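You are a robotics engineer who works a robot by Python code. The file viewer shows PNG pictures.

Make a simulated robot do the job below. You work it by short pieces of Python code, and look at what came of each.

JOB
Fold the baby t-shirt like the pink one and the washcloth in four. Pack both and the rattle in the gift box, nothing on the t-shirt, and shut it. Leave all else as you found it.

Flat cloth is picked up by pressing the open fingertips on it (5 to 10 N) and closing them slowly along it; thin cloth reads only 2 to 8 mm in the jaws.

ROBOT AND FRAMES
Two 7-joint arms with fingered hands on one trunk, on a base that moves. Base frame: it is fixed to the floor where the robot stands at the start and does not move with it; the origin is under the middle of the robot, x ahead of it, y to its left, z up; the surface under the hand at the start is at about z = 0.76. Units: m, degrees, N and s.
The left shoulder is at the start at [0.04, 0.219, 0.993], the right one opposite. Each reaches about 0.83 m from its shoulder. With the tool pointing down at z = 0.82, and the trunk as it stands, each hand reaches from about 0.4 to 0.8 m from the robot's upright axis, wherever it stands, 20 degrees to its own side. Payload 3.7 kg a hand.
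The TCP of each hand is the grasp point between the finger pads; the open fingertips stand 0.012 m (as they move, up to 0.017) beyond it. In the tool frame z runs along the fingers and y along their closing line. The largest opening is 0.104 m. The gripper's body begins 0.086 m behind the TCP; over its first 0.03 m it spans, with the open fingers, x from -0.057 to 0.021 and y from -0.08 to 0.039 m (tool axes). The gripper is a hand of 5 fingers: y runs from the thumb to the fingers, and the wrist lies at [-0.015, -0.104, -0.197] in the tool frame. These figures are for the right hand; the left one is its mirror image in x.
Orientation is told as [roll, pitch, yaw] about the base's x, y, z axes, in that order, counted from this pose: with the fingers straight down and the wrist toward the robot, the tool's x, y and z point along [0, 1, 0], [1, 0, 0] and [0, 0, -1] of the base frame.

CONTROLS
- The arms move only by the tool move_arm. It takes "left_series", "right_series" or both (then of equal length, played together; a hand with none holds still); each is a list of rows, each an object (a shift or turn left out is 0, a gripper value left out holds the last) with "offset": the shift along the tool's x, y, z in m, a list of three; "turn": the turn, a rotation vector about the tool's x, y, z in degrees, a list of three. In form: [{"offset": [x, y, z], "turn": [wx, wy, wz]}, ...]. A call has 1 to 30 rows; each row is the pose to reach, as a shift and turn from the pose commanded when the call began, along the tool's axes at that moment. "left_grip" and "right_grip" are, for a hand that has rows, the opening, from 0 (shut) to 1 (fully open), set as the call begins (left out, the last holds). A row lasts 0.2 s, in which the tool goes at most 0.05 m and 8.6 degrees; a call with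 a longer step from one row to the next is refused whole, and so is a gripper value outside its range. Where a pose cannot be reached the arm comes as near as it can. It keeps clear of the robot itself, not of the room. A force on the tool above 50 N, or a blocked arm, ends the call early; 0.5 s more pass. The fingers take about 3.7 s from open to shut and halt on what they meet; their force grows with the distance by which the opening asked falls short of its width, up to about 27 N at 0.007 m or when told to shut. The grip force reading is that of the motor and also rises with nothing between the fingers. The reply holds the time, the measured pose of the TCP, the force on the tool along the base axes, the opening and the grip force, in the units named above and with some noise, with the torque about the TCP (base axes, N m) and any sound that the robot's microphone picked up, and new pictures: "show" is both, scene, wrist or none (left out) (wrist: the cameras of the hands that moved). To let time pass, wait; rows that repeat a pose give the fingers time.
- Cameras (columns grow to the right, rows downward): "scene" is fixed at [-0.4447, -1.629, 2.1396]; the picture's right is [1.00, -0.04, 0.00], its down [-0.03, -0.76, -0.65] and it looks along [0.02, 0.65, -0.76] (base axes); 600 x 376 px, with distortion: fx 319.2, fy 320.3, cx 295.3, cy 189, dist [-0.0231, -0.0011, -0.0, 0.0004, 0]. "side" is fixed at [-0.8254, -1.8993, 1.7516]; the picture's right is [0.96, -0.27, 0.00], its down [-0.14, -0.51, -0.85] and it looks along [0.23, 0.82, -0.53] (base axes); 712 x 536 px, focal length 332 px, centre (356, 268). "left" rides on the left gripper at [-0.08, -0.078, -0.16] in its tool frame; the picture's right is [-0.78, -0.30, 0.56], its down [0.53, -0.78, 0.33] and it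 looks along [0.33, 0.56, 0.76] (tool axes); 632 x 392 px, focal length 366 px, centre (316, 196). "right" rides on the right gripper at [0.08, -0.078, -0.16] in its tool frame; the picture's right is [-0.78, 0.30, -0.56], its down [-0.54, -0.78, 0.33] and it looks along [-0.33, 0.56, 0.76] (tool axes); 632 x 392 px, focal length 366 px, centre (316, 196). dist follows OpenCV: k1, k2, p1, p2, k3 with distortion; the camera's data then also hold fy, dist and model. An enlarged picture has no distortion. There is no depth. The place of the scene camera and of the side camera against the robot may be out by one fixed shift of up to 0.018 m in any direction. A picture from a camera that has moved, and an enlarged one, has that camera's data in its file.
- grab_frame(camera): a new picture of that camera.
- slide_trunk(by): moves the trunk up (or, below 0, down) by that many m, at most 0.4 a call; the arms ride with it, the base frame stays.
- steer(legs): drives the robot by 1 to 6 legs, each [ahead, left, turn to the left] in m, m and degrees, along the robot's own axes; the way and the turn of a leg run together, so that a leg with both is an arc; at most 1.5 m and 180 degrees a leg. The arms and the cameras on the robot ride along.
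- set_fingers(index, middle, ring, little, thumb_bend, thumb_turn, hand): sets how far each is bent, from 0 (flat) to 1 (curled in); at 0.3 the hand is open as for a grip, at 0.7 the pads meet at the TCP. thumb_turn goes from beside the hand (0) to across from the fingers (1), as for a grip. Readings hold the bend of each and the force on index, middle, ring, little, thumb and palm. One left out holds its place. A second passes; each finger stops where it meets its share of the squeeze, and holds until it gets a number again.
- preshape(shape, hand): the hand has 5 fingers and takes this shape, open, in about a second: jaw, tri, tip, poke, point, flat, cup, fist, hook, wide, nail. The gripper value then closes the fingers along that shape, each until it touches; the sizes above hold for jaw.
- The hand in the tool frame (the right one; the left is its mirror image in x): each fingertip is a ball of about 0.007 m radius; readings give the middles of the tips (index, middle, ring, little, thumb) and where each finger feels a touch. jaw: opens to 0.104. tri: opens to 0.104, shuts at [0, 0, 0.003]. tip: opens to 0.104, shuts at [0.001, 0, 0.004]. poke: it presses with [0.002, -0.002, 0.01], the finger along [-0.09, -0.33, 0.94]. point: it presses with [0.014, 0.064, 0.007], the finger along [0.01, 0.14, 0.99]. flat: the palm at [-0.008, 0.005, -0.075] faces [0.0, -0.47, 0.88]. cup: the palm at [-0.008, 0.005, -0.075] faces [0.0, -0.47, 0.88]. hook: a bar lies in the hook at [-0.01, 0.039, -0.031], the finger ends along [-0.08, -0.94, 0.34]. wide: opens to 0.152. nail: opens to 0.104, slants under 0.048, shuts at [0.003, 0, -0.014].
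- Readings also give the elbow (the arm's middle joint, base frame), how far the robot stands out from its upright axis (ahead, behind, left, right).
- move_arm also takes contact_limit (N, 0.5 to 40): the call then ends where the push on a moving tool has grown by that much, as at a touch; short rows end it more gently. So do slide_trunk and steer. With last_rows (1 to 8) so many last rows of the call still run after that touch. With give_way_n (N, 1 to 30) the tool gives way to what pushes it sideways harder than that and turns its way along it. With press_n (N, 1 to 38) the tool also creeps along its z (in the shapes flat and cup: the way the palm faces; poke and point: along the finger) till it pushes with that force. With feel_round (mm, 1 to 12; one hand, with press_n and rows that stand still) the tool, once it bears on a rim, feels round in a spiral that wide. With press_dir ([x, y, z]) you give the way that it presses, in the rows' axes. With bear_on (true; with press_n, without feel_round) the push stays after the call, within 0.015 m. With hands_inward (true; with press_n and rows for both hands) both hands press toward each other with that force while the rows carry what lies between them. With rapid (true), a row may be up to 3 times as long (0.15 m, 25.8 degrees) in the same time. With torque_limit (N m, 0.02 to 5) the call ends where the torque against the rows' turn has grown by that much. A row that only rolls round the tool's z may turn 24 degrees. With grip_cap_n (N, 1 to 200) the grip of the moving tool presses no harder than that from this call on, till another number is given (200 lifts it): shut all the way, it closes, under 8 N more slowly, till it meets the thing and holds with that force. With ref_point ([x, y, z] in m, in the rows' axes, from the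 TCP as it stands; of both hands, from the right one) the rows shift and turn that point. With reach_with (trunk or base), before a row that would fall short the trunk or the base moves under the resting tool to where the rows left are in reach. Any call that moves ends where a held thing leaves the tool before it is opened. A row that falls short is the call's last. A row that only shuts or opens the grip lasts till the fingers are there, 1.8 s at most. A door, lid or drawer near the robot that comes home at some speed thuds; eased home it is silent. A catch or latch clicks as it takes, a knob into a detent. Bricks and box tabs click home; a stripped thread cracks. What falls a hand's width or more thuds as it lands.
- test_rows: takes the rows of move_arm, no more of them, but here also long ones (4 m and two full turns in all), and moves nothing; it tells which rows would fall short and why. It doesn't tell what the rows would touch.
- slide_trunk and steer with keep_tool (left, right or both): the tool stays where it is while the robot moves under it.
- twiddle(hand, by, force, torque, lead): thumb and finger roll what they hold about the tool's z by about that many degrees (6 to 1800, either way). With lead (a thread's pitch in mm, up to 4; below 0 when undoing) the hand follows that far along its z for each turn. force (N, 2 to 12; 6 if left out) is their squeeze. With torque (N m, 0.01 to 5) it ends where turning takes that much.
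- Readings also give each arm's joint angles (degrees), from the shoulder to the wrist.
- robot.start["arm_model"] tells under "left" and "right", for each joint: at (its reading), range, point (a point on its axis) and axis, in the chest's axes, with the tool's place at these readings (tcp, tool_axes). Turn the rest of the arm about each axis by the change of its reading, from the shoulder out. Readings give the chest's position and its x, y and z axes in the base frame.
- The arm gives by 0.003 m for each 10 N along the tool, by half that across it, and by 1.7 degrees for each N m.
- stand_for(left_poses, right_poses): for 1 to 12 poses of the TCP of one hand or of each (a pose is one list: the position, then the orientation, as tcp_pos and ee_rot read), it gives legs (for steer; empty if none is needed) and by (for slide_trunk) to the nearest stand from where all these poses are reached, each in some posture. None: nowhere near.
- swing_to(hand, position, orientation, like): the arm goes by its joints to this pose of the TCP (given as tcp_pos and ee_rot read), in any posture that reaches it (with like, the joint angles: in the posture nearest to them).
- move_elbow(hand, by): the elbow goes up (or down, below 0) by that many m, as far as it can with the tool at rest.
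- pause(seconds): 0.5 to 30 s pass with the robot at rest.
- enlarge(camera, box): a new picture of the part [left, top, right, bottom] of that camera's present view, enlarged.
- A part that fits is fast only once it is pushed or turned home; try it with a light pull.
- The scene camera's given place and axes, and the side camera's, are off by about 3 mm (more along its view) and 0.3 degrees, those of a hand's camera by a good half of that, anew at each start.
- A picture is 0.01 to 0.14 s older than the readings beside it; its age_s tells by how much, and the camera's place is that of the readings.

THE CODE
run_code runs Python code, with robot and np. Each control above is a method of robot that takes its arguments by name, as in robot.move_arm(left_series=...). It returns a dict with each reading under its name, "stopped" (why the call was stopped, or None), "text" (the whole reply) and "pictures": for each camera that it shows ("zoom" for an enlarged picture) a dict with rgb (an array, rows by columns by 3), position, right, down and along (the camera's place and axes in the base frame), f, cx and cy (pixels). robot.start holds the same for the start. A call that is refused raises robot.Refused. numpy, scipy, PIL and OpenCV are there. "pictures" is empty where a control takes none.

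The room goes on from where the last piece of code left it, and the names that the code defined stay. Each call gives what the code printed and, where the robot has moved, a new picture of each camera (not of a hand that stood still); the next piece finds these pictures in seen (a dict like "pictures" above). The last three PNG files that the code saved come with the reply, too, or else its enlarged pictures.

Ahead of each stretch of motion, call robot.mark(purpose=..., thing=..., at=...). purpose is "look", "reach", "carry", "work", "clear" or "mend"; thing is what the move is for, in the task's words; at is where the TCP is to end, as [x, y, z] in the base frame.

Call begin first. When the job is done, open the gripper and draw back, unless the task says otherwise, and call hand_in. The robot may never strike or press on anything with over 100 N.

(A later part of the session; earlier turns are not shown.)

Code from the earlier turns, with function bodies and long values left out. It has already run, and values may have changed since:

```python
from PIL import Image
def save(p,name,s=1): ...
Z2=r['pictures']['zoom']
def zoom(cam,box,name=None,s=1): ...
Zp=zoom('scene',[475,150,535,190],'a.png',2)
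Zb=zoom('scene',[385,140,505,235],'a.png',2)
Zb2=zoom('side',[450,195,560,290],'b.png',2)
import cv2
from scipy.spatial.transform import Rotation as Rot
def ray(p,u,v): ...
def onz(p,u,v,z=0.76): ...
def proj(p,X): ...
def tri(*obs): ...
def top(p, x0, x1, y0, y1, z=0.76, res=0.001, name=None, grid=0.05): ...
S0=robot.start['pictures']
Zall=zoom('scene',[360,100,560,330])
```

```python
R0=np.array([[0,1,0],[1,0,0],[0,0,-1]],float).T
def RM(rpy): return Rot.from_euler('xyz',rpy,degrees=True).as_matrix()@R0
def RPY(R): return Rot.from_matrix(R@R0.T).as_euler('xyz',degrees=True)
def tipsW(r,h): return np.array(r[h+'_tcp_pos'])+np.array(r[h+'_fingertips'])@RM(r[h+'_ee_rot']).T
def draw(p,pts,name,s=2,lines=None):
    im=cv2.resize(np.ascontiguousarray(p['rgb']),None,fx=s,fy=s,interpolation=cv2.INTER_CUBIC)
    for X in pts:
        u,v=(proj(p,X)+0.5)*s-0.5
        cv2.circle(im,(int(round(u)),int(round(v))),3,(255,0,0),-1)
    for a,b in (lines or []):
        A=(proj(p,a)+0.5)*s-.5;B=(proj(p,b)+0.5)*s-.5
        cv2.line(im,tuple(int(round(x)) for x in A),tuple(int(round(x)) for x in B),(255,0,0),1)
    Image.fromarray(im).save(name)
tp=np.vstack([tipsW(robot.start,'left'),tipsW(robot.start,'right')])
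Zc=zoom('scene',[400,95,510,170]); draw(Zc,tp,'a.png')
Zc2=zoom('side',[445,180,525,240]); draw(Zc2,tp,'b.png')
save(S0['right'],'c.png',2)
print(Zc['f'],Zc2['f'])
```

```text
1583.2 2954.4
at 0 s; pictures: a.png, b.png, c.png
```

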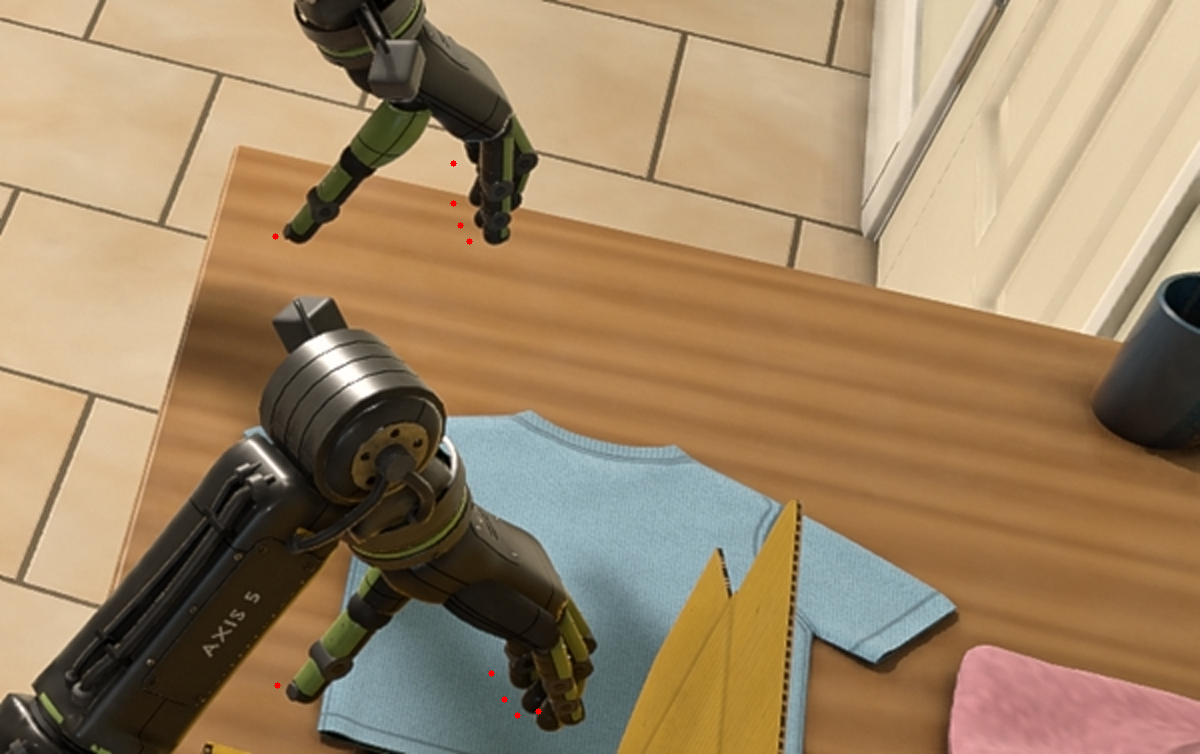

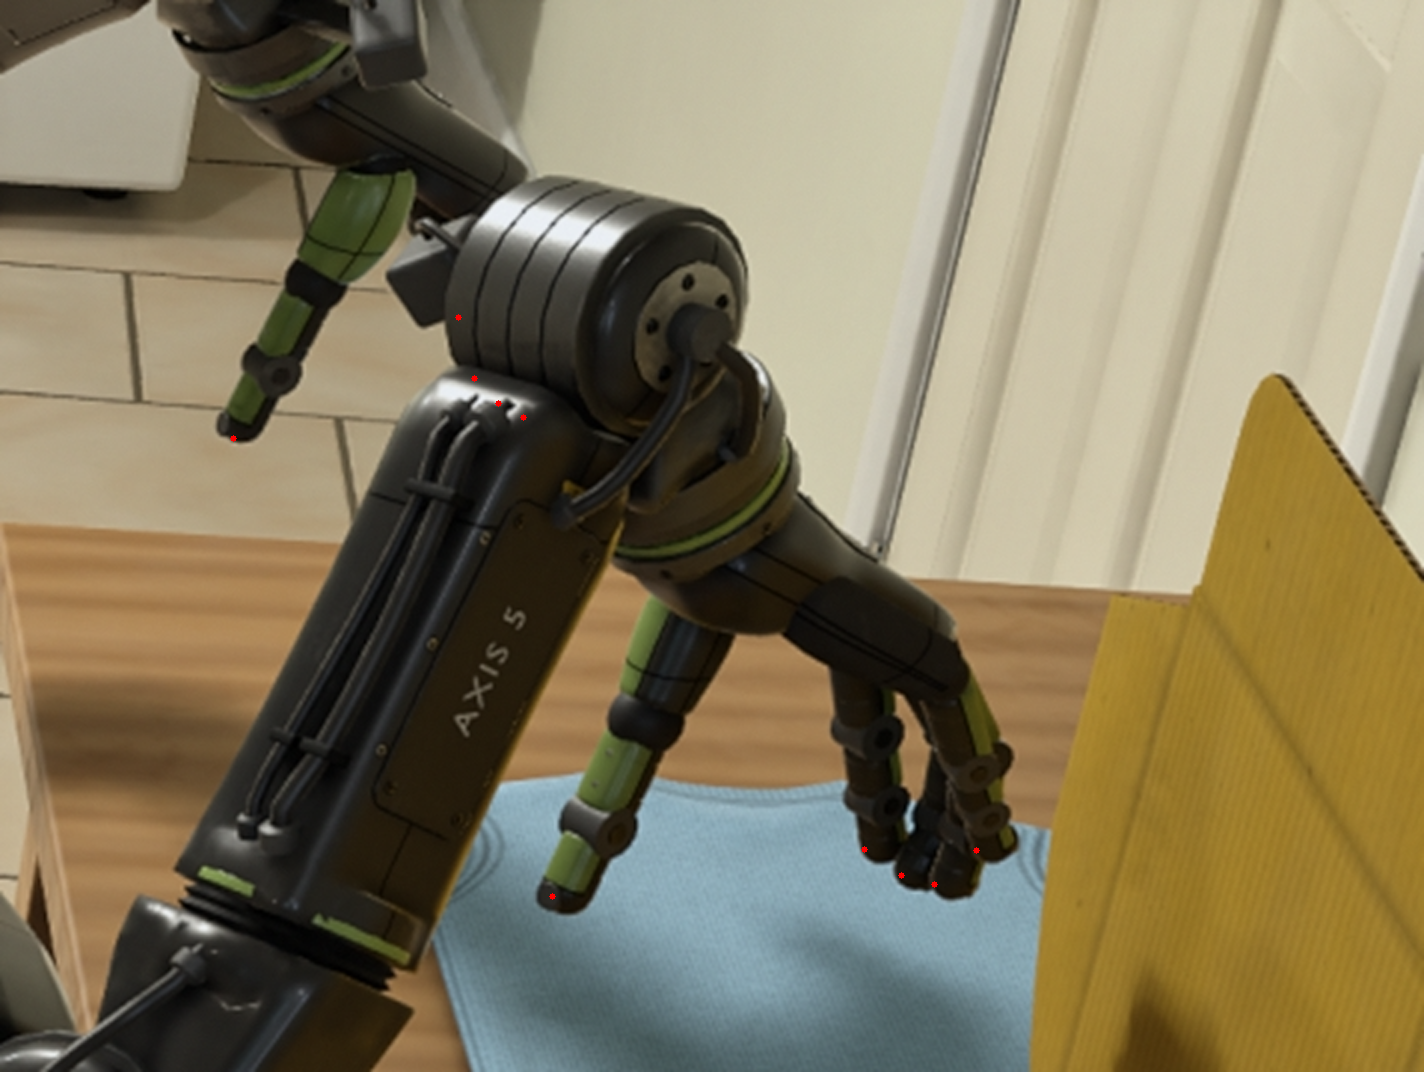

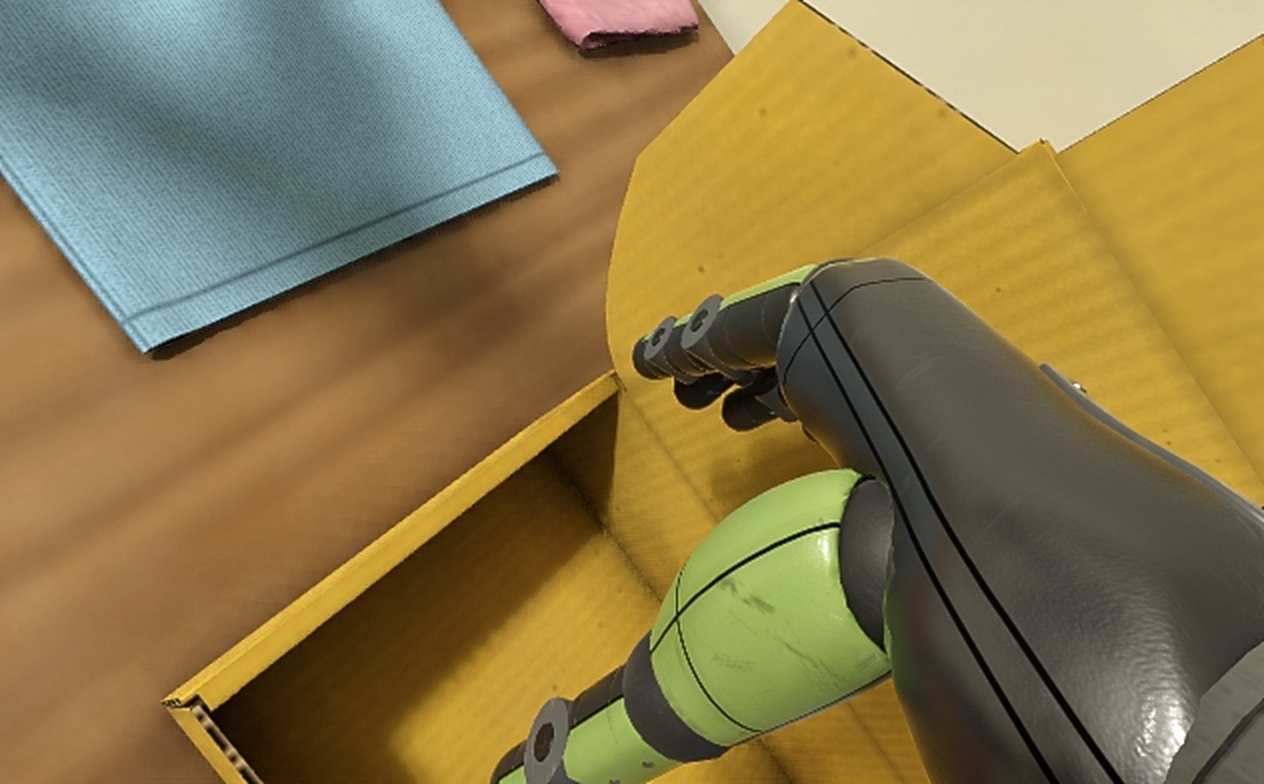

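```python
from scipy.optimize import least_squares
h2=lambda u,v:((u+.5)/2-.5,(v+.5)/2-.5)
L,Rr=S0['left'],S0['right']
obs={
'hemN':[('right',Rr,*h2(143,352)),('scene',Zb,*h2(458,220))],
'hemF':[('right',Rr,*h2(558,174)),('scene',Zb,*h2(835,323))],
'bFL':[('right',Rr,*h2(165,703)),('scene',Zb,*h2(369,231)),('side',Zb2,*h2(280,528))],
'bBL':[('right',Rr,*h2(614,371)),('scene',Zb,*h2(669,308)),('side',Zb2,*h2(691,557))],
'wingL':[('right',Rr,*h2(797,-1)),('scene',Zb,*h2(776,76)),('side',Zb2,*h2(739,208))],
'lidL':[('right',Rr,*h2(1043,141)),('side',Zb2,*h2(793,207))],
'colN':[('left',L,337,190),('scene',Zc,*h2(529,410))],
'colF':[('left',L,339,124),('scene',Zc,*h2(676,445))],
'pitF':[('left',L,458,21),('scene',Zc,*h2(813,636))],
}
known=[((tp[0]+tp[4])/2,'scene',Zc,*h2((294+495)/2,(233+235)/2)),
((tp[7]+tp[9])/2,'scene',Zc,*h2((299+547)/2,(692+720)/2)),
((tp[5]+tp[9])/2,'side',Zc2,*h2((561+880)/2,(893+845)/2))]
cams=['scene','side','left','right']
def corr(p,x):
    q=dict(p);Rm=Rot.from_rotvec(x[3:6]).as_matrix()
    q['position']=np.array(p['position'])+x[:3]
    for k in('right','down','along'):q[k]=Rm@np.array(p[k])
    return q
def unpack(x):
    c={k:x[3+6*i:9+6*i].copy() for i,k in enumerate(cams)}
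    c['scene'][:3]+=x[:3];c['side'][:3]+=x[:3]
    return c
names=list(obs)
X0=np.concatenate([np.zeros(27)]+[tri(*[o[1:] for o in obs[n]])[0] for n in names])
def res(x):
    c=unpack(x);r=[x[:3]/0.012]
    for i,k in enumerate(cams):
        s=1 if i<2 else .6
        r+= [x[3+6*i:6+6*i]/(0.003*s),x[6+6*i:9+6*i]/np.radians(.25*s)]
    P={}
    for j,n in enumerate(names):
        X=x[27+3*j:30+3*j];P[n]=X
        for k,p,u,v in obs[n]: r.append((proj(corr(p,c[k]),X)-[u,v])/1.0)
    for X,k,p,u,v in known: r.append((proj(corr(p,c[k]),X)-[u,v])/1.5)
    zs=np.array([P[n][2] for n in('hemN','hemF','colN','colF','pitF')]);r.append((zs-zs.mean())/0.001)
    return np.concatenate(r)
s=least_squares(res,X0);CC=unpack(s.x);print(s.cost,CC)
for j,n in enumerate(names):print(n,s.x[27+3*j:30+3*j])
```

```text
14.822590646153731 {'scene': array([-0.0076,  0.0065,  0.0002, -0.0007,  0.0037,  0.0001]), 'side': array([-0.0077,  0.0034,  0.0009, -0.0006, -0.0001, -0.0023]), 'left': array([ 0.0003, -0.0008,  0.0002, -0.0006, -0.0003, -0.0006]), 'right': array([ 0.0039, -0.0017, -0.001 , -0.0001, -0.0024,  0.0006])}
hemN [ 0.384  -0.3207  0.7637]
hemF [ 0.6272 -0.4335  0.7632]
bFL [ 0.2675 -0.4021  0.8462]
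bBL [ 0.4537 -0.4894  0.8484]
wingL [ 0.4781 -0.4344  1.0141]
lidL [ 0.4491 -0.5007  1.0456]
colN [ 0.6123 -0.0332  0.7633]
colF [ 0.6965 -0.0714  0.7632]
pitF [ 0.7137 -0.2508  0.7631]
at 0 s; pictures: none, as the robot has not moved
```

```python
TH=-25.0
RT=Rot.from_euler('z',TH,degrees=True).as_matrix()
W=lambda p:RT@np.asarray(p,float)      # table -> base
T=lambda p:RT.T@np.asarray(p,float)    # base -> table
def tc(p,cam=None):
    q=corr(p,CC[cam]) if cam in('scene','side') else dict(p)
    for k in('position','right','down','along'):q[k]=T(q[k])
    return q
def zt(cam,box,name=None,s=1): return tc(zoom(cam,box,name,s),cam)
top(tc(Zall,'scene'),0.25,1.15,-1.15,0.55,res=0.0012,name='a.png')
Zw=zt('scene',[370,215,460,305]); top(Zw,0.3,0.85,-1.1,-0.5,res=0.0006,name='b.png')
Zw2=zt('side',[460,280,540,350]); top(Zw2,0.3,0.85,-1.1,-0.5,res=0.0006,name='c.png')
for j,n in enumerate(names):print(n,T(s.x[27+3*j:30+3*j]))
Lt=tc(L)
for n,uv in dict(slvN_top=(423,349),slvN_bot=(507,294),pitN=(483,253),shN=(362,240),shF=(365,70)).items(): print(n,onz(Lt,*uv,0.763))
Zct=tc(Zc,'scene')
for n,uv in dict(slvF_top=(957,607),slvF_bot=(875,663)).items(): print(n,onz(Zct,*h2(*uv),0.763))
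A=tc(Zb,'scene');B=tc(Zb2,'side')
for n,(a,b) in dict(FRtop=((294,543),(356,831)),BRtop=((629,641),(836,868)),FRbot=((264,617),(326,980)),BRbot=((584,714),(793,1019)),wingR=((728,554),(976,599)),lidR=((760,420),(946,456)),flapL=((835,38),(845,67)),wingRmid=((672,640),(922,775))).items():
    print(n,tri((A,*h2(*a)),(B,*h2(*b))))
Zpt=tc(Zp,'scene')
for n,(uv,z) in dict(a=((365,177),.78),b=((333,475),.775),c=((865,312),.775),d=((845,628),.77),e=((930,388),.775),f=((927,582),.775),g=((862,652),.762)).items(): print(n,onz(Zpt,*h2(*uv),z))
```

```text
hemN [ 0.4836 -0.1284  0.7637]
hemF [ 0.7516 -0.1278  0.7632]
bFL [ 0.4124 -0.2513  0.8462]
bBL [ 0.618  -0.2518  0.8484]
wingL [ 0.6169 -0.1917  1.0141]
lidL [ 0.6186 -0.264   1.0456]
colN [0.569  0.2287 0.7633]
colF [0.6614 0.2297 0.7632]
pitF [0.7528 0.0743 0.7631]
slvN_top [0.3978 0.1326 0.763 ]
slvN_bot [0.4446 0.0598 0.763 ]
pitN [0.4801 0.0748 0.763 ]
shN [0.5032 0.1949 0.763 ]
shF [0.7318 0.1943 0.763 ]
slvF_top [0.8346 0.1362 0.763 ]
slvF_bot [0.7894 0.0635 0.763 ]
FRtop (array([ 0.4133, -0.5545,  0.8476]), [0.0016, 0.0016])
BRtop (array([ 0.6197, -0.551 ,  0.8473]), [0.0001, 0.0001])
FRbot (array([ 0.4148, -0.5537,  0.7653]), [0.0016, 0.0016])
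BRbot (array([ 0.6208, -0.5512,  0.7653]), [0.0001, 0.0001])
wingR (array([ 0.618 , -0.6162,  1.0187]), [0.0008, 0.0008])
lidR (array([ 0.6202, -0.5339,  1.0437]), [0.0001, 0.0001])
flapL (array([ 0.6163, -0.2873,  1.1247]), [0.0013, 0.0013])
wingRmid (array([ 0.619 , -0.6146,  0.9338]), [0.0008, 0.0008])
a [0.8409 0.0834 0.78  ]
b [ 0.8362 -0.0563  0.775 ]
c [0.9906 0.0852 0.775 ]
d [ 0.9834 -0.0586  0.77  ]
e [1.0084 0.0564 0.775 ]
f [ 1.0045 -0.0341  0.775 ]
g [ 0.9921 -0.0579  0.762 ]
at 0 s; pictures: a.png, b.png, c.png
```

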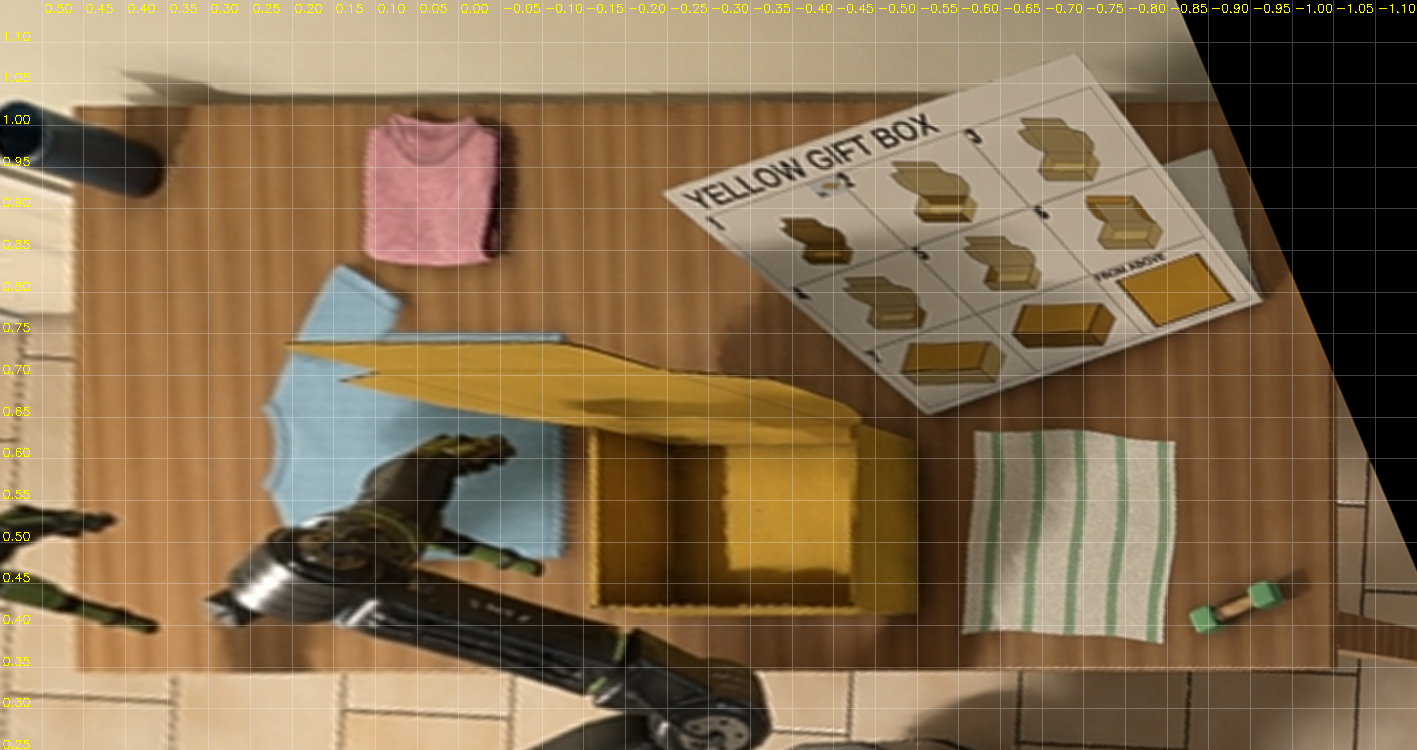

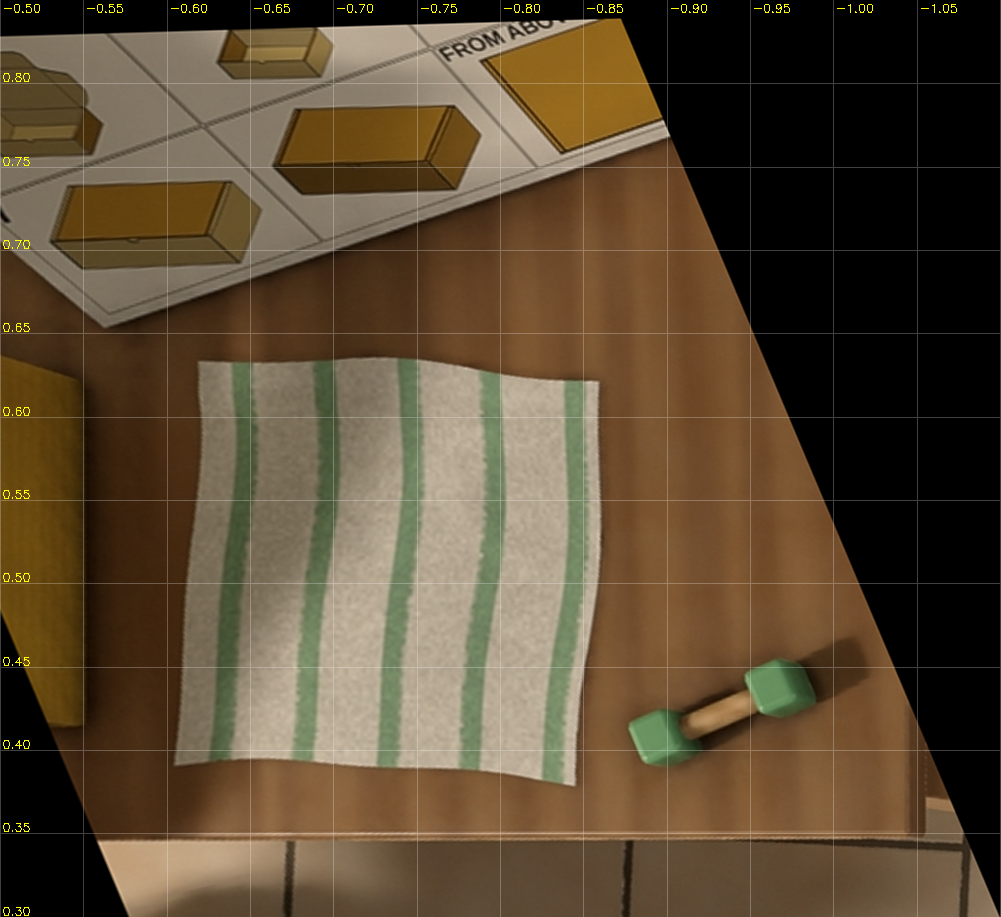

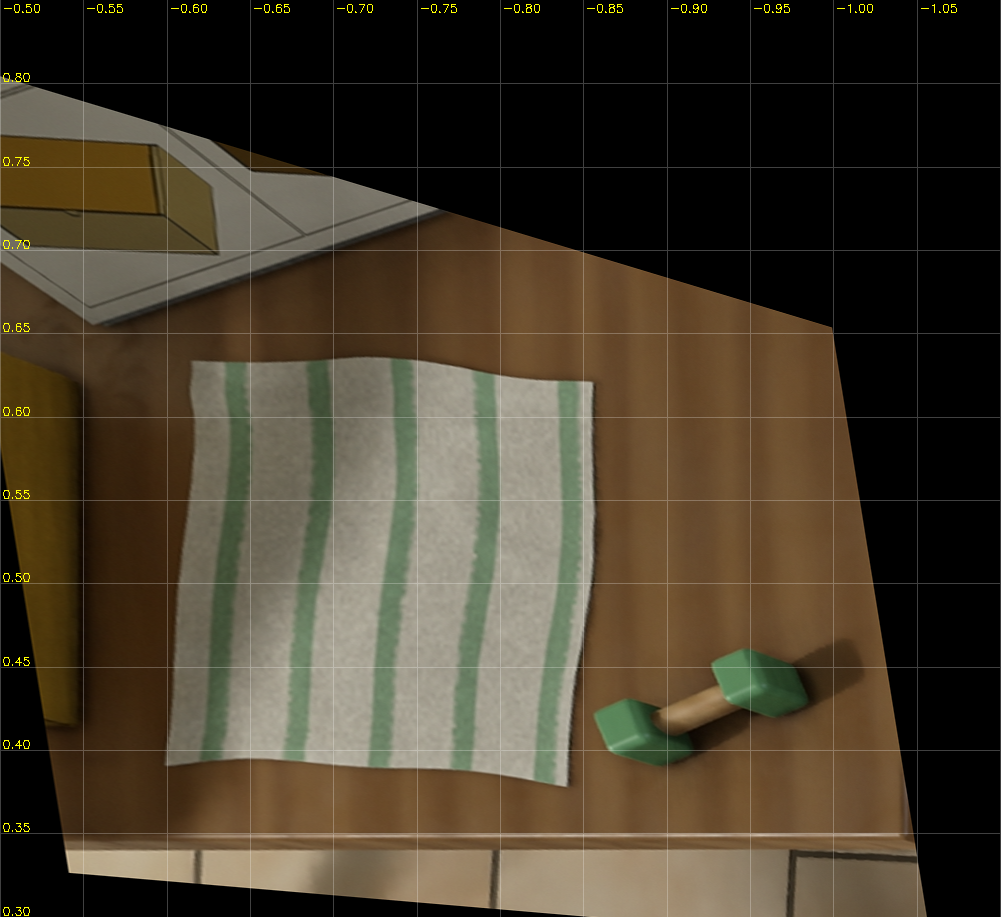

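```python
AM=robot.start['arm_model']
def fk(h,q):
    m=AM[h];Rm=np.eye(3);t=np.zeros(3);pts=[];axs=[]
    for i in range(7):
        p=np.array(m['point'][i]);a=np.array(m['axis'][i]);a=a/np.linalg.norm(a)
        pts.append(Rm@p+t);axs.append(Rm@a)
        Ri=Rot.from_rotvec(a*np.radians(q[i]-m['at'][i])).as_matrix()
        t=t+Rm@(p-Ri@p);Rm=Rm@Ri
    return Rm@np.array(m['tcp'])+t,Rm@np.array(m['tool_axes']).T,np.array(pts),np.array(axs)
def OR(yaw=0,pitch=0,roll=0): return RM([roll,pitch,yaw])   # in table axes
def pose6(p,R): return [float(x) for x in list(W(p))+list(RPY(RT@R))]
def ik(h,p,R,chest,q0,head=0,wq=0.02,qref=None):
    Rc=Rot.from_euler('z',head,degrees=True).as_matrix()
    pc=Rc.T@(np.array(p)-chest);Rc2=Rc.T@R;rg=np.array(AM[h]['range'])
    qref=q0 if qref is None else qref
    def f(q):
        a,b,_,_=fk(h,q)
        return np.concatenate([(a-pc)*1000,Rot.from_matrix(b@Rc2.T).as_rotvec(degrees=True)*3,wq*(q-qref)])
    s=least_squares(f,np.clip(q0,rg[:,0]+1.01,rg[:,1]-1.01),bounds=(rg[:,0]+1,rg[:,1]-1),max_nfev=60)
    _,_,pts,_=fk(h,s.x)
    return s.x,np.linalg.norm(s.fun[:6]),pts@Rc.T+chest
print(robot.test_rows(left_series=[{'offset':[0,0.1,0.1]}])['text'])
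Lp=[pose6([0.43,0.11,0.77],OR()),pose6([0.66,0.11,0.79],OR(0,35)),pose6([0.805,0.11,0.77],OR()),pose6([0.575,0.11,0.79],OR(0,-25))]
Rp=[pose6([0.50,-0.10,0.77],OR()),pose6([0.59,-0.1,0.79],OR(0,35)),pose6([0.735,-0.1,0.77],OR()),pose6([0.645,-0.1,0.79],OR(0,-25))]
print(robot.stand_for(left_poses=Lp,right_poses=Rp)['text'])
qn=np.array([20,35,0,90,30,-60,0.])
for ch in([0.12,0.03,1.15],[0.15,0.03,1.19]):
  print(ch)
  for h,PP in(('left',Lp),('right',Rp)):
    for P in PP:
        q,e,pts=ik(h,T(P[:3]),RT.T@RM(P[3:]),np.array(ch),np.array(AM['right']['at'])*([1,1,-1,1,-1,1,-1] if h=='left' else 1),qref=np.array([20,45,0,90,0,-60,0]))
        print(h,T(P[:3]),q.round(),round(e,1),'elbow',pts[3].round(2),'wr',pts[5].round(2))
Zr=zoom('side',[320,140,520,345],'a.png',2)
Zr=zoom('scene',[280,50,470,235],'b.png',2)
```

```text
every row is in reach
left fingertips at the last pose, as now bent (base frame): [[0.606, -0.081, 0.845], [0.607, -0.064, 0.844], [0.608, -0.047, 0.848], [0.605, -0.032, 0.867], [0.489, -0.075, 0.846]]
legs: [[0.225, -0.15, 0.0], [0.0, 0.0, -15.0]]
by: 0.2
[0.12, 0.03, 1.15]
left [0.43 0.11 0.77] [-13.   5. -34. 134. -23. -88.  28.] 0.0 elbow [0.1  0.27 0.84] wr [0.33 0.13 0.97]
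left [0.66 0.11 0.79] [  49.   -8.  -12.   55.    3. -102.   15.] 0.0 elbow [0.41 0.2  0.96] wr [0.69 0.12 1.01]
left [0.805 0.11  0.77 ] [ 52.  -9. -13.  41.  -6. -58.  18.] 0.0 elbow [0.42 0.2  0.97] wr [0.7  0.12 0.97]
left [0.575 0.11  0.79 ] [ -2.   7. -32. 118. -30. -60.  37.] 0.0 elbow [0.16 0.28 0.83] wr [0.4  0.13 0.92]
right [ 0.5  -0.1   0.77] [ -3.  10. -22. 127.  -7. -87.  24.] 0.0 elbow [ 0.16 -0.24  0.84] wr [ 0.4  -0.12  0.97]
right [ 0.59 -0.1   0.79] [  39.   11.  -28.   83.   27. -110.   28.] 0.1 elbow [ 0.37 -0.24  0.92] wr [ 0.62 -0.12  1.01]
right [ 0.735 -0.1    0.77 ] [ 35.   4. -20.  74.   3. -71.  19.] 0.0 elbow [ 0.36 -0.2   0.9 ] wr [ 0.63 -0.12  0.97]
right [ 0.645 -0.1    0.79 ] [  7.  11. -23. 109. -16. -55.  31.] 0.0 elbow [ 0.21 -0.24  0.84] wr [ 0.47 -0.12  0.92]
[0.15, 0.03, 1.19]
left [0.43 0.11 0.77] [-22.   7. -34. 131. -26. -77.  31.] 0.0 elbow [0.09 0.28 0.89] wr [0.33 0.13 0.97]
left [0.66 0.11 0.79] [  41.   -7.  -14.   62.    3. -101.   16.] 0.0 elbow [0.41 0.21 0.97] wr [0.69 0.12 1.01]
left [0.805 0.11  0.77 ] [ 44.  -6. -19.  49.  -4. -57.  22.] 0.0 elbow [0.42 0.21 0.98] wr [0.7  0.13 0.97]
left [0.575 0.11  0.79 ] [-13.   1. -26. 115. -35. -47.  33.] 0.0 elbow [0.13 0.25 0.88] wr [0.4  0.13 0.92]
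right [ 0.5  -0.1   0.77] [-12.  11. -23. 126. -10. -78.  25.] 0.0 elbow [ 0.14 -0.24  0.88] wr [ 0.4  -0.12  0.97]
right [ 0.59 -0.1   0.79] [  29.    8.  -23.   87.   18. -109.   24.] 0.1 elbow [ 0.36 -0.22  0.92] wr [ 0.62 -0.12  1.01]
right [ 0.735 -0.1    0.77 ] [ 29.   6. -23.  78.   3. -68.  22.] 0.1 elbow [ 0.36 -0.21  0.92] wr [ 0.63 -0.12  0.97]
right [ 0.645 -0.1    0.79 ] [ -3.   3. -16. 108. -19. -45.  24.] 0.0 elbow [ 0.19 -0.2   0.87] wr [ 0.47 -0.12  0.92]
at 0 s; pictures: scene, side, a.png, b.png
```

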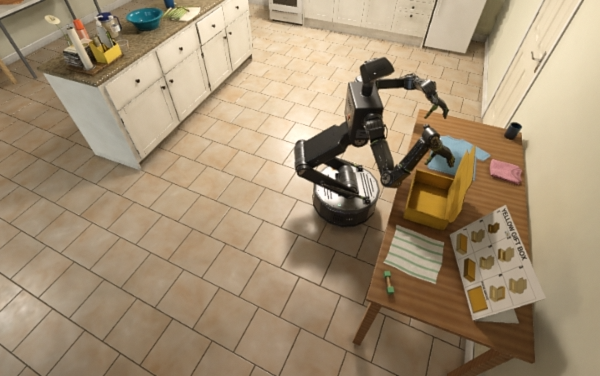

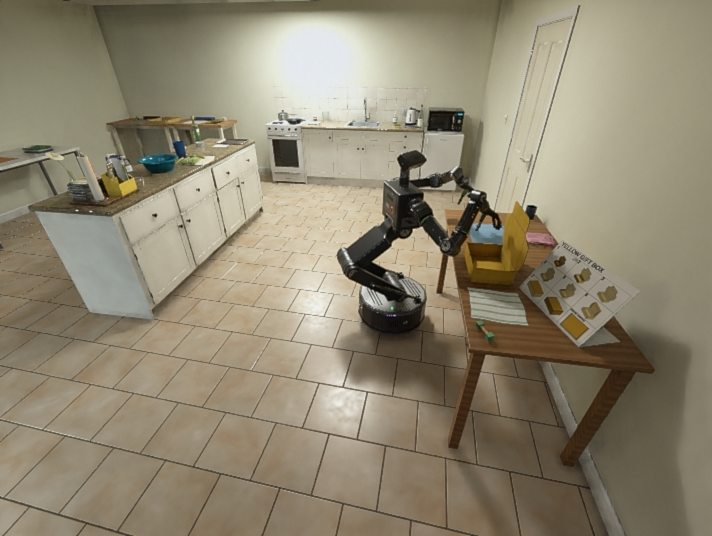

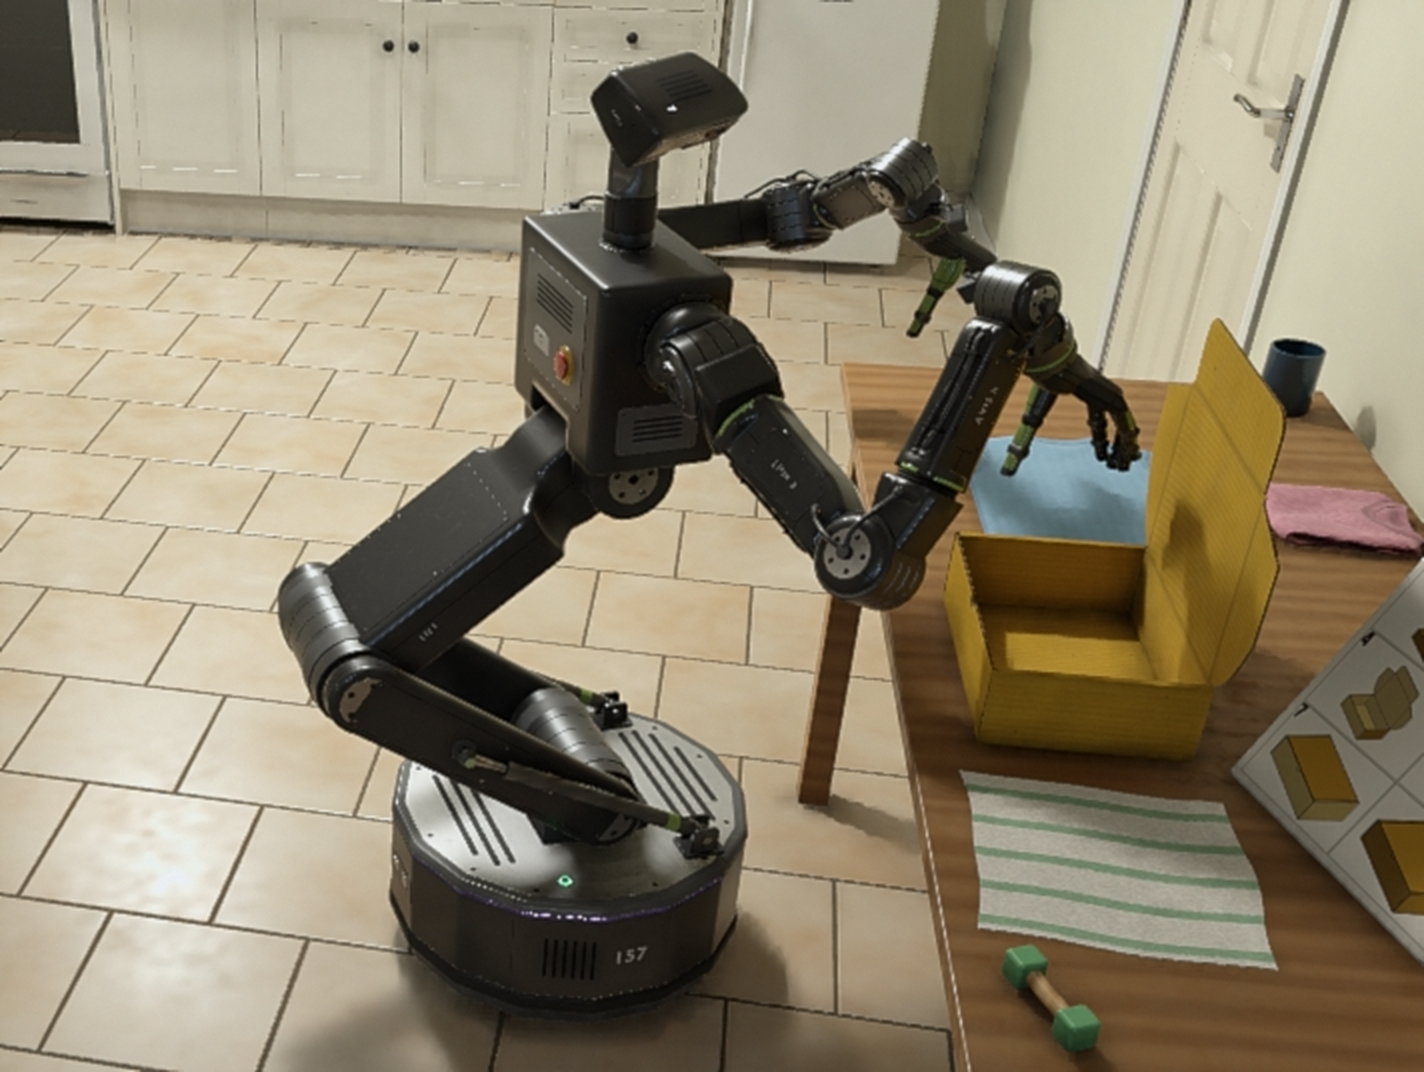

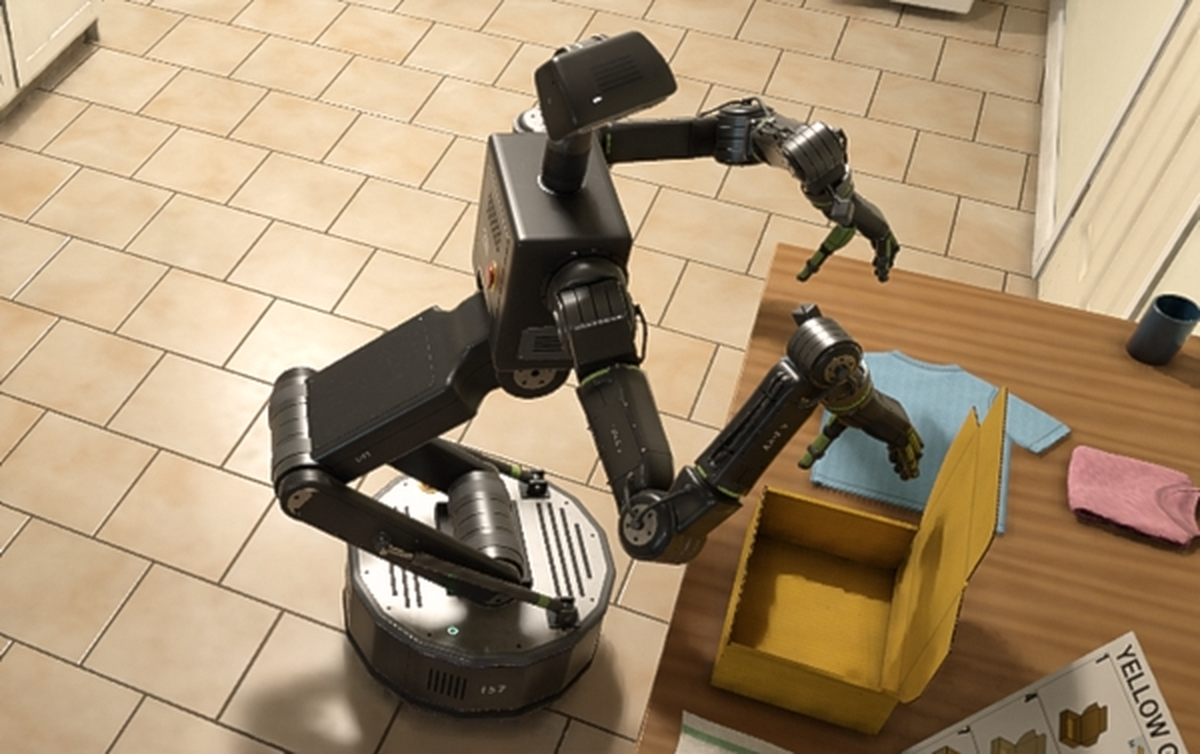

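```python
from scipy.interpolate import PchipInterpolator
from scipy.spatial.transform import Slerp
ST=dict(robot.start)
def upd(r,show=True):
    ST.update({k:v for k,v in r.items() if k!='pictures'})
    if show: rep(r)
    return r
def cur(h): return T(ST[h+'_tcp_pos']),RT.T@RM(ST[h+'_ee_rot'])
def rep(r):
    print('t',r.get('time_s'),'stopped:',r.get('stopped'))
    for h in('left','right'):
        if h+'_tcp_pos' in r:
            p,R=cur(h)
            print(' ',h,p.round(4),'rpy',RPY(R).round(1),'F',T(ST[h+'_ft_force']).round(1),'open',ST[h+'_opening'],'gf',ST[h+'_finger_force'],'ff',ST[h+'_finger forces'],'\n     q',np.round(ST[h+'_joint angles']),'elb',T(ST[h+'_elbow']).round(3))
    known=set(robot.start.keys())
    for line in r['text'].split('\n'):
        if line.split(':')[0] not in known: print('  >',line)
def mark(purpose,thing,p): robot.mark(purpose=purpose,thing=thing,at=[round(float(x),4) for x in W(p)])
def base():
    x,y,hd=ST['robot x, y, heading'];c=T(ST['chest position']);return c,hd-TH
def leg_to(u,v,head=0):
    c,hd=base();d=np.array([u-c[0],v-c[1]]);th=np.radians(head-hd)
    a=np.radians(hd)+th/2;k=np.sinc(th/2/np.pi)
    M=np.array([[np.cos(a),np.sin(a)],[-np.sin(a),np.cos(a)]])
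    e=M@d/k
    return [float(e[0]),float(e[1]),float(np.degrees(th))]
def torows(h,poses):
    p0,Rr0=cur(h)
    return [{'offset':[float(x) for x in Rr0.T@(np.array(p)-p0)],'turn':[float(x) for x in Rot.from_matrix(Rr0.T@R).as_rotvec(degrees=True)]} for p,R in poses]
def plan(ways,step=0.035,ang=7.0,ease=True):
    # ways: {hand:[(p,R),...]} equal counts; smooth, synchronous
    full={h:[cur(h)]+[(np.array(p,float),R) for p,R in w] for h,w in ways.items()}
    n=len(next(iter(full.values())));ts=[0]
    for i in range(1,n):
        st=step[i-1] if isinstance(step,(list,tuple)) else step
        d=max(max(np.linalg.norm(w[i][0]-w[i-1][0])/st,np.degrees(Rot.from_matrix(w[i][1]@w[i-1][1].T).magnitude())/ang) for w in full.values())
        ts.append(ts[-1]+max(d,0.3))
    ts=np.array(ts);N=max(1,int(np.ceil(ts[-1]-1e-6)))
    while True:
        tt=np.linspace(0,ts[-1],N+1)[1:]
        if ease and N>3:
            wv=np.ones(N+1);wv[0]=0.55;wv[-1]=0.45;tt=np.minimum(np.cumsum(wv)/wv.sum()*ts[-1],ts[-1])
        out={};ok=True
        for h,w in full.items():
            P=PchipInterpolator(ts,np.array([a for a,b in w]))(tt);Rs=Slerp(ts,Rot.from_matrix([b for a,b in w]))(tt)
            out[h]=list(zip(P,Rs.as_matrix()))
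            PP=np.vstack([w[0][0],P]);RR=Rot.concatenate([Rot.from_matrix(w[0][1]),Rs])
            if np.linalg.norm(np.diff(PP,axis=0),axis=1).max()>0.048 or np.degrees((RR[1:]*RR[:-1].inv()).magnitude()).max()>8.2: ok=False
        if ok: return out
        N+=1
def test(ways,**k):
    P=plan(ways,**k);n=len(next(iter(P.values())))
    if n>30: P={h:[p[i] for i in np.linspace(0,n-1,30).round().astype(int)] for h,p in P.items()}
    t=robot.test_rows(**{h+'_series':torows(h,p) for h,p in P.items()})['text']
    print(n,'rows:',[l for l in t.split('\n') if 'fingertips at' not in l]);return t.startswith('every row')
def go(ways,grip=None,step=0.035,ang=7.0,hold=0,ease=True,quiet=False,**kw):
    P=plan(ways,step,ang,ease)
    P={h:p+[p[-1]]*hold for h,p in P.items()}
    n=len(next(iter(P.values())));k=int(np.ceil(n/30));cuts=np.linspace(0,n,k+1).round().astype(int)
    for a,b in zip(cuts[:-1],cuts[1:]):
        args={h+'_series':torows(h,p[a:b]) for h,p in P.items()}
        if grip is not None and a==0:
            for h in P:
                g=grip.get(h) if isinstance(grip,dict) else grip
                if g is not None: args[h+'_grip']=float(g)
        r=upd(robot.move_arm(**args,**kw),False)
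        if r['stopped']: break
    if not quiet or r['stopped']: rep(r)
    return r
mark('reach','baby t-shirt',[0.43,0.12,0.775])
upd(robot.slide_trunk(by=0.19),False)
lg=leg_to(0.13,0.04,0);print(lg)
upd(robot.steer(legs=[lg]));print(base())
```

```text
[0.13479987505664812, 0.012861309191429703, -25.0]
t 4.7 stopped: None
  left [ 0.5694 -0.034   1.138 ] rpy [0.2 0.  0. ] F [ 0.7 -0.4 -0.9] open 0.1038 gf 0.0 ff [0.1, 0.0, 0.0, 0.0, 0.0, 0.0] 
     q [  92.    0.  -63.   96.   54. -116.   79.] elb [0.48  0.244 1.204]
  right [ 0.4548 -0.4247  1.1415] rpy [ 0.1  0.  -0. ] F [-0.3 -0.6  0.2] open 0.1037 gf 0.0 ff [0.0, 0.0, 0.1, 0.0, 0.0, 0.0] 
     q [  17.   68.   40.  116.   78. -115.   13.] elb [ 0.21  -0.479  1.085]
(array([0.1248, 0.039 , 1.1824]), 0.0)
at 5 s; pictures: scene, right, left, side
```

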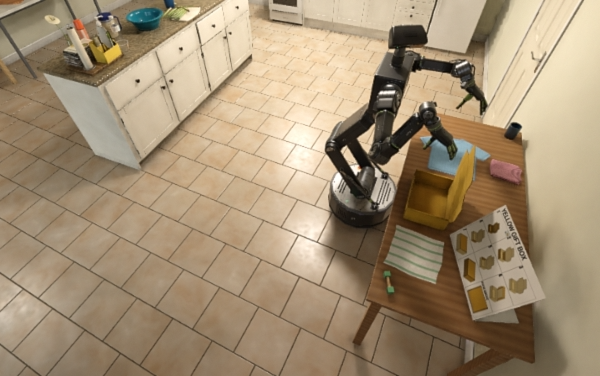

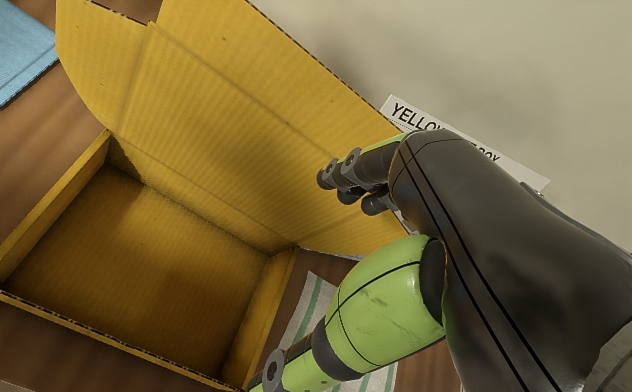

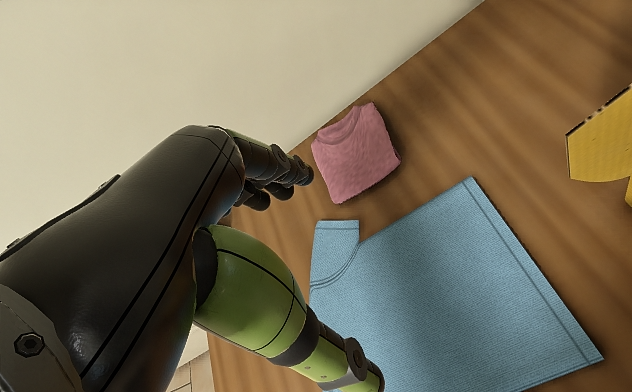

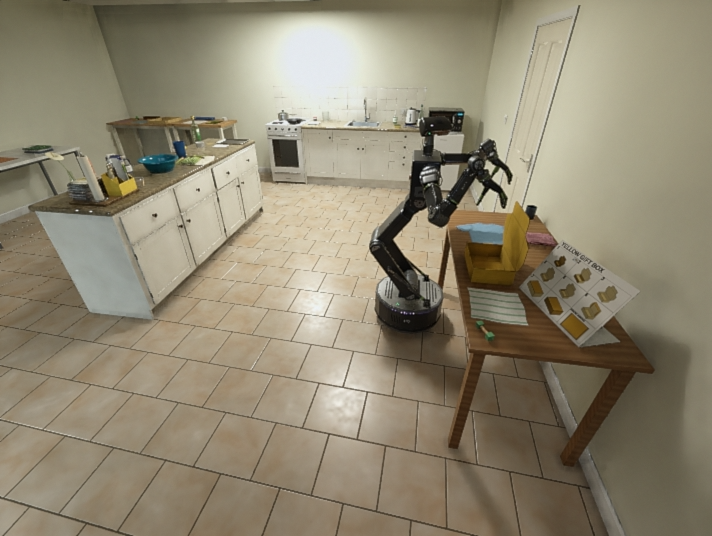

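```python
L1=tc(seen['left']);R1=tc(seen['right'])
print(onz(L1,471,177,0.763),onz(L1,604,359,0.763),onz(L1,359,220,0.763),onz(L1,317,221,0.763))
Zpk=zt('left',[280,90,440,210],'a.png',2)
Zbx=zt('right',[0,0,400,392],'b.png',2)
top(L1,0.4,1.05,-0.2,0.25,z=0.772,res=0.0007,name='c.png')
gL=np.array([0.432,0.121,0.80]);gR=np.array([0.509,-0.107,0.80])
test({'left':[([0.48,0.11,0.98],OR()),(gL,OR())],'right':[([0.48,-0.19,0.98],OR()),(gR,OR())]})
test({'left':[([0.48,0.11,0.98],OR()),(gL-[0,0,.03],OR()),([0.66,0.121,0.79],OR(0,35))],'right':[([0.48,-0.19,0.98],OR()),(gR-[0,0,.03],OR()),([0.58,-0.107,0.79],OR(0,35))]})
```

```text
[ 0.7506 -0.1265  0.763 ] [ 0.4841 -0.1295  0.763 ] [0.7903 0.0613 0.763 ] [0.8359 0.1372 0.763 ]
15 rows: ['right hand would fall short: row 7, 8, 9, 10, 11, 12, 13, 14, 15 (row 7: joint 4 at its end (1 is at the shoulder); short by 0.028 m and 0.0 degrees; another posture of the arm reaches the last pose; with reach_with the robot looks for a place from which the rows are in reach)']
25 rows: ['right hand would fall short: row 7, 8, 9, 10, 11, 12, 13, 14, 15, 16, 17, 18, 19, 20, 21, 22, 23, 24, 25 (row 7: joint 4 at its end (1 is at the shoulder); short by 0.007 m and 0.0 degrees; another posture of the arm reaches the last pose; with reach_with the robot looks for a place from which the rows are in reach)']
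at 5 s; pictures: scene, side, a.png, b.png, c.png
```

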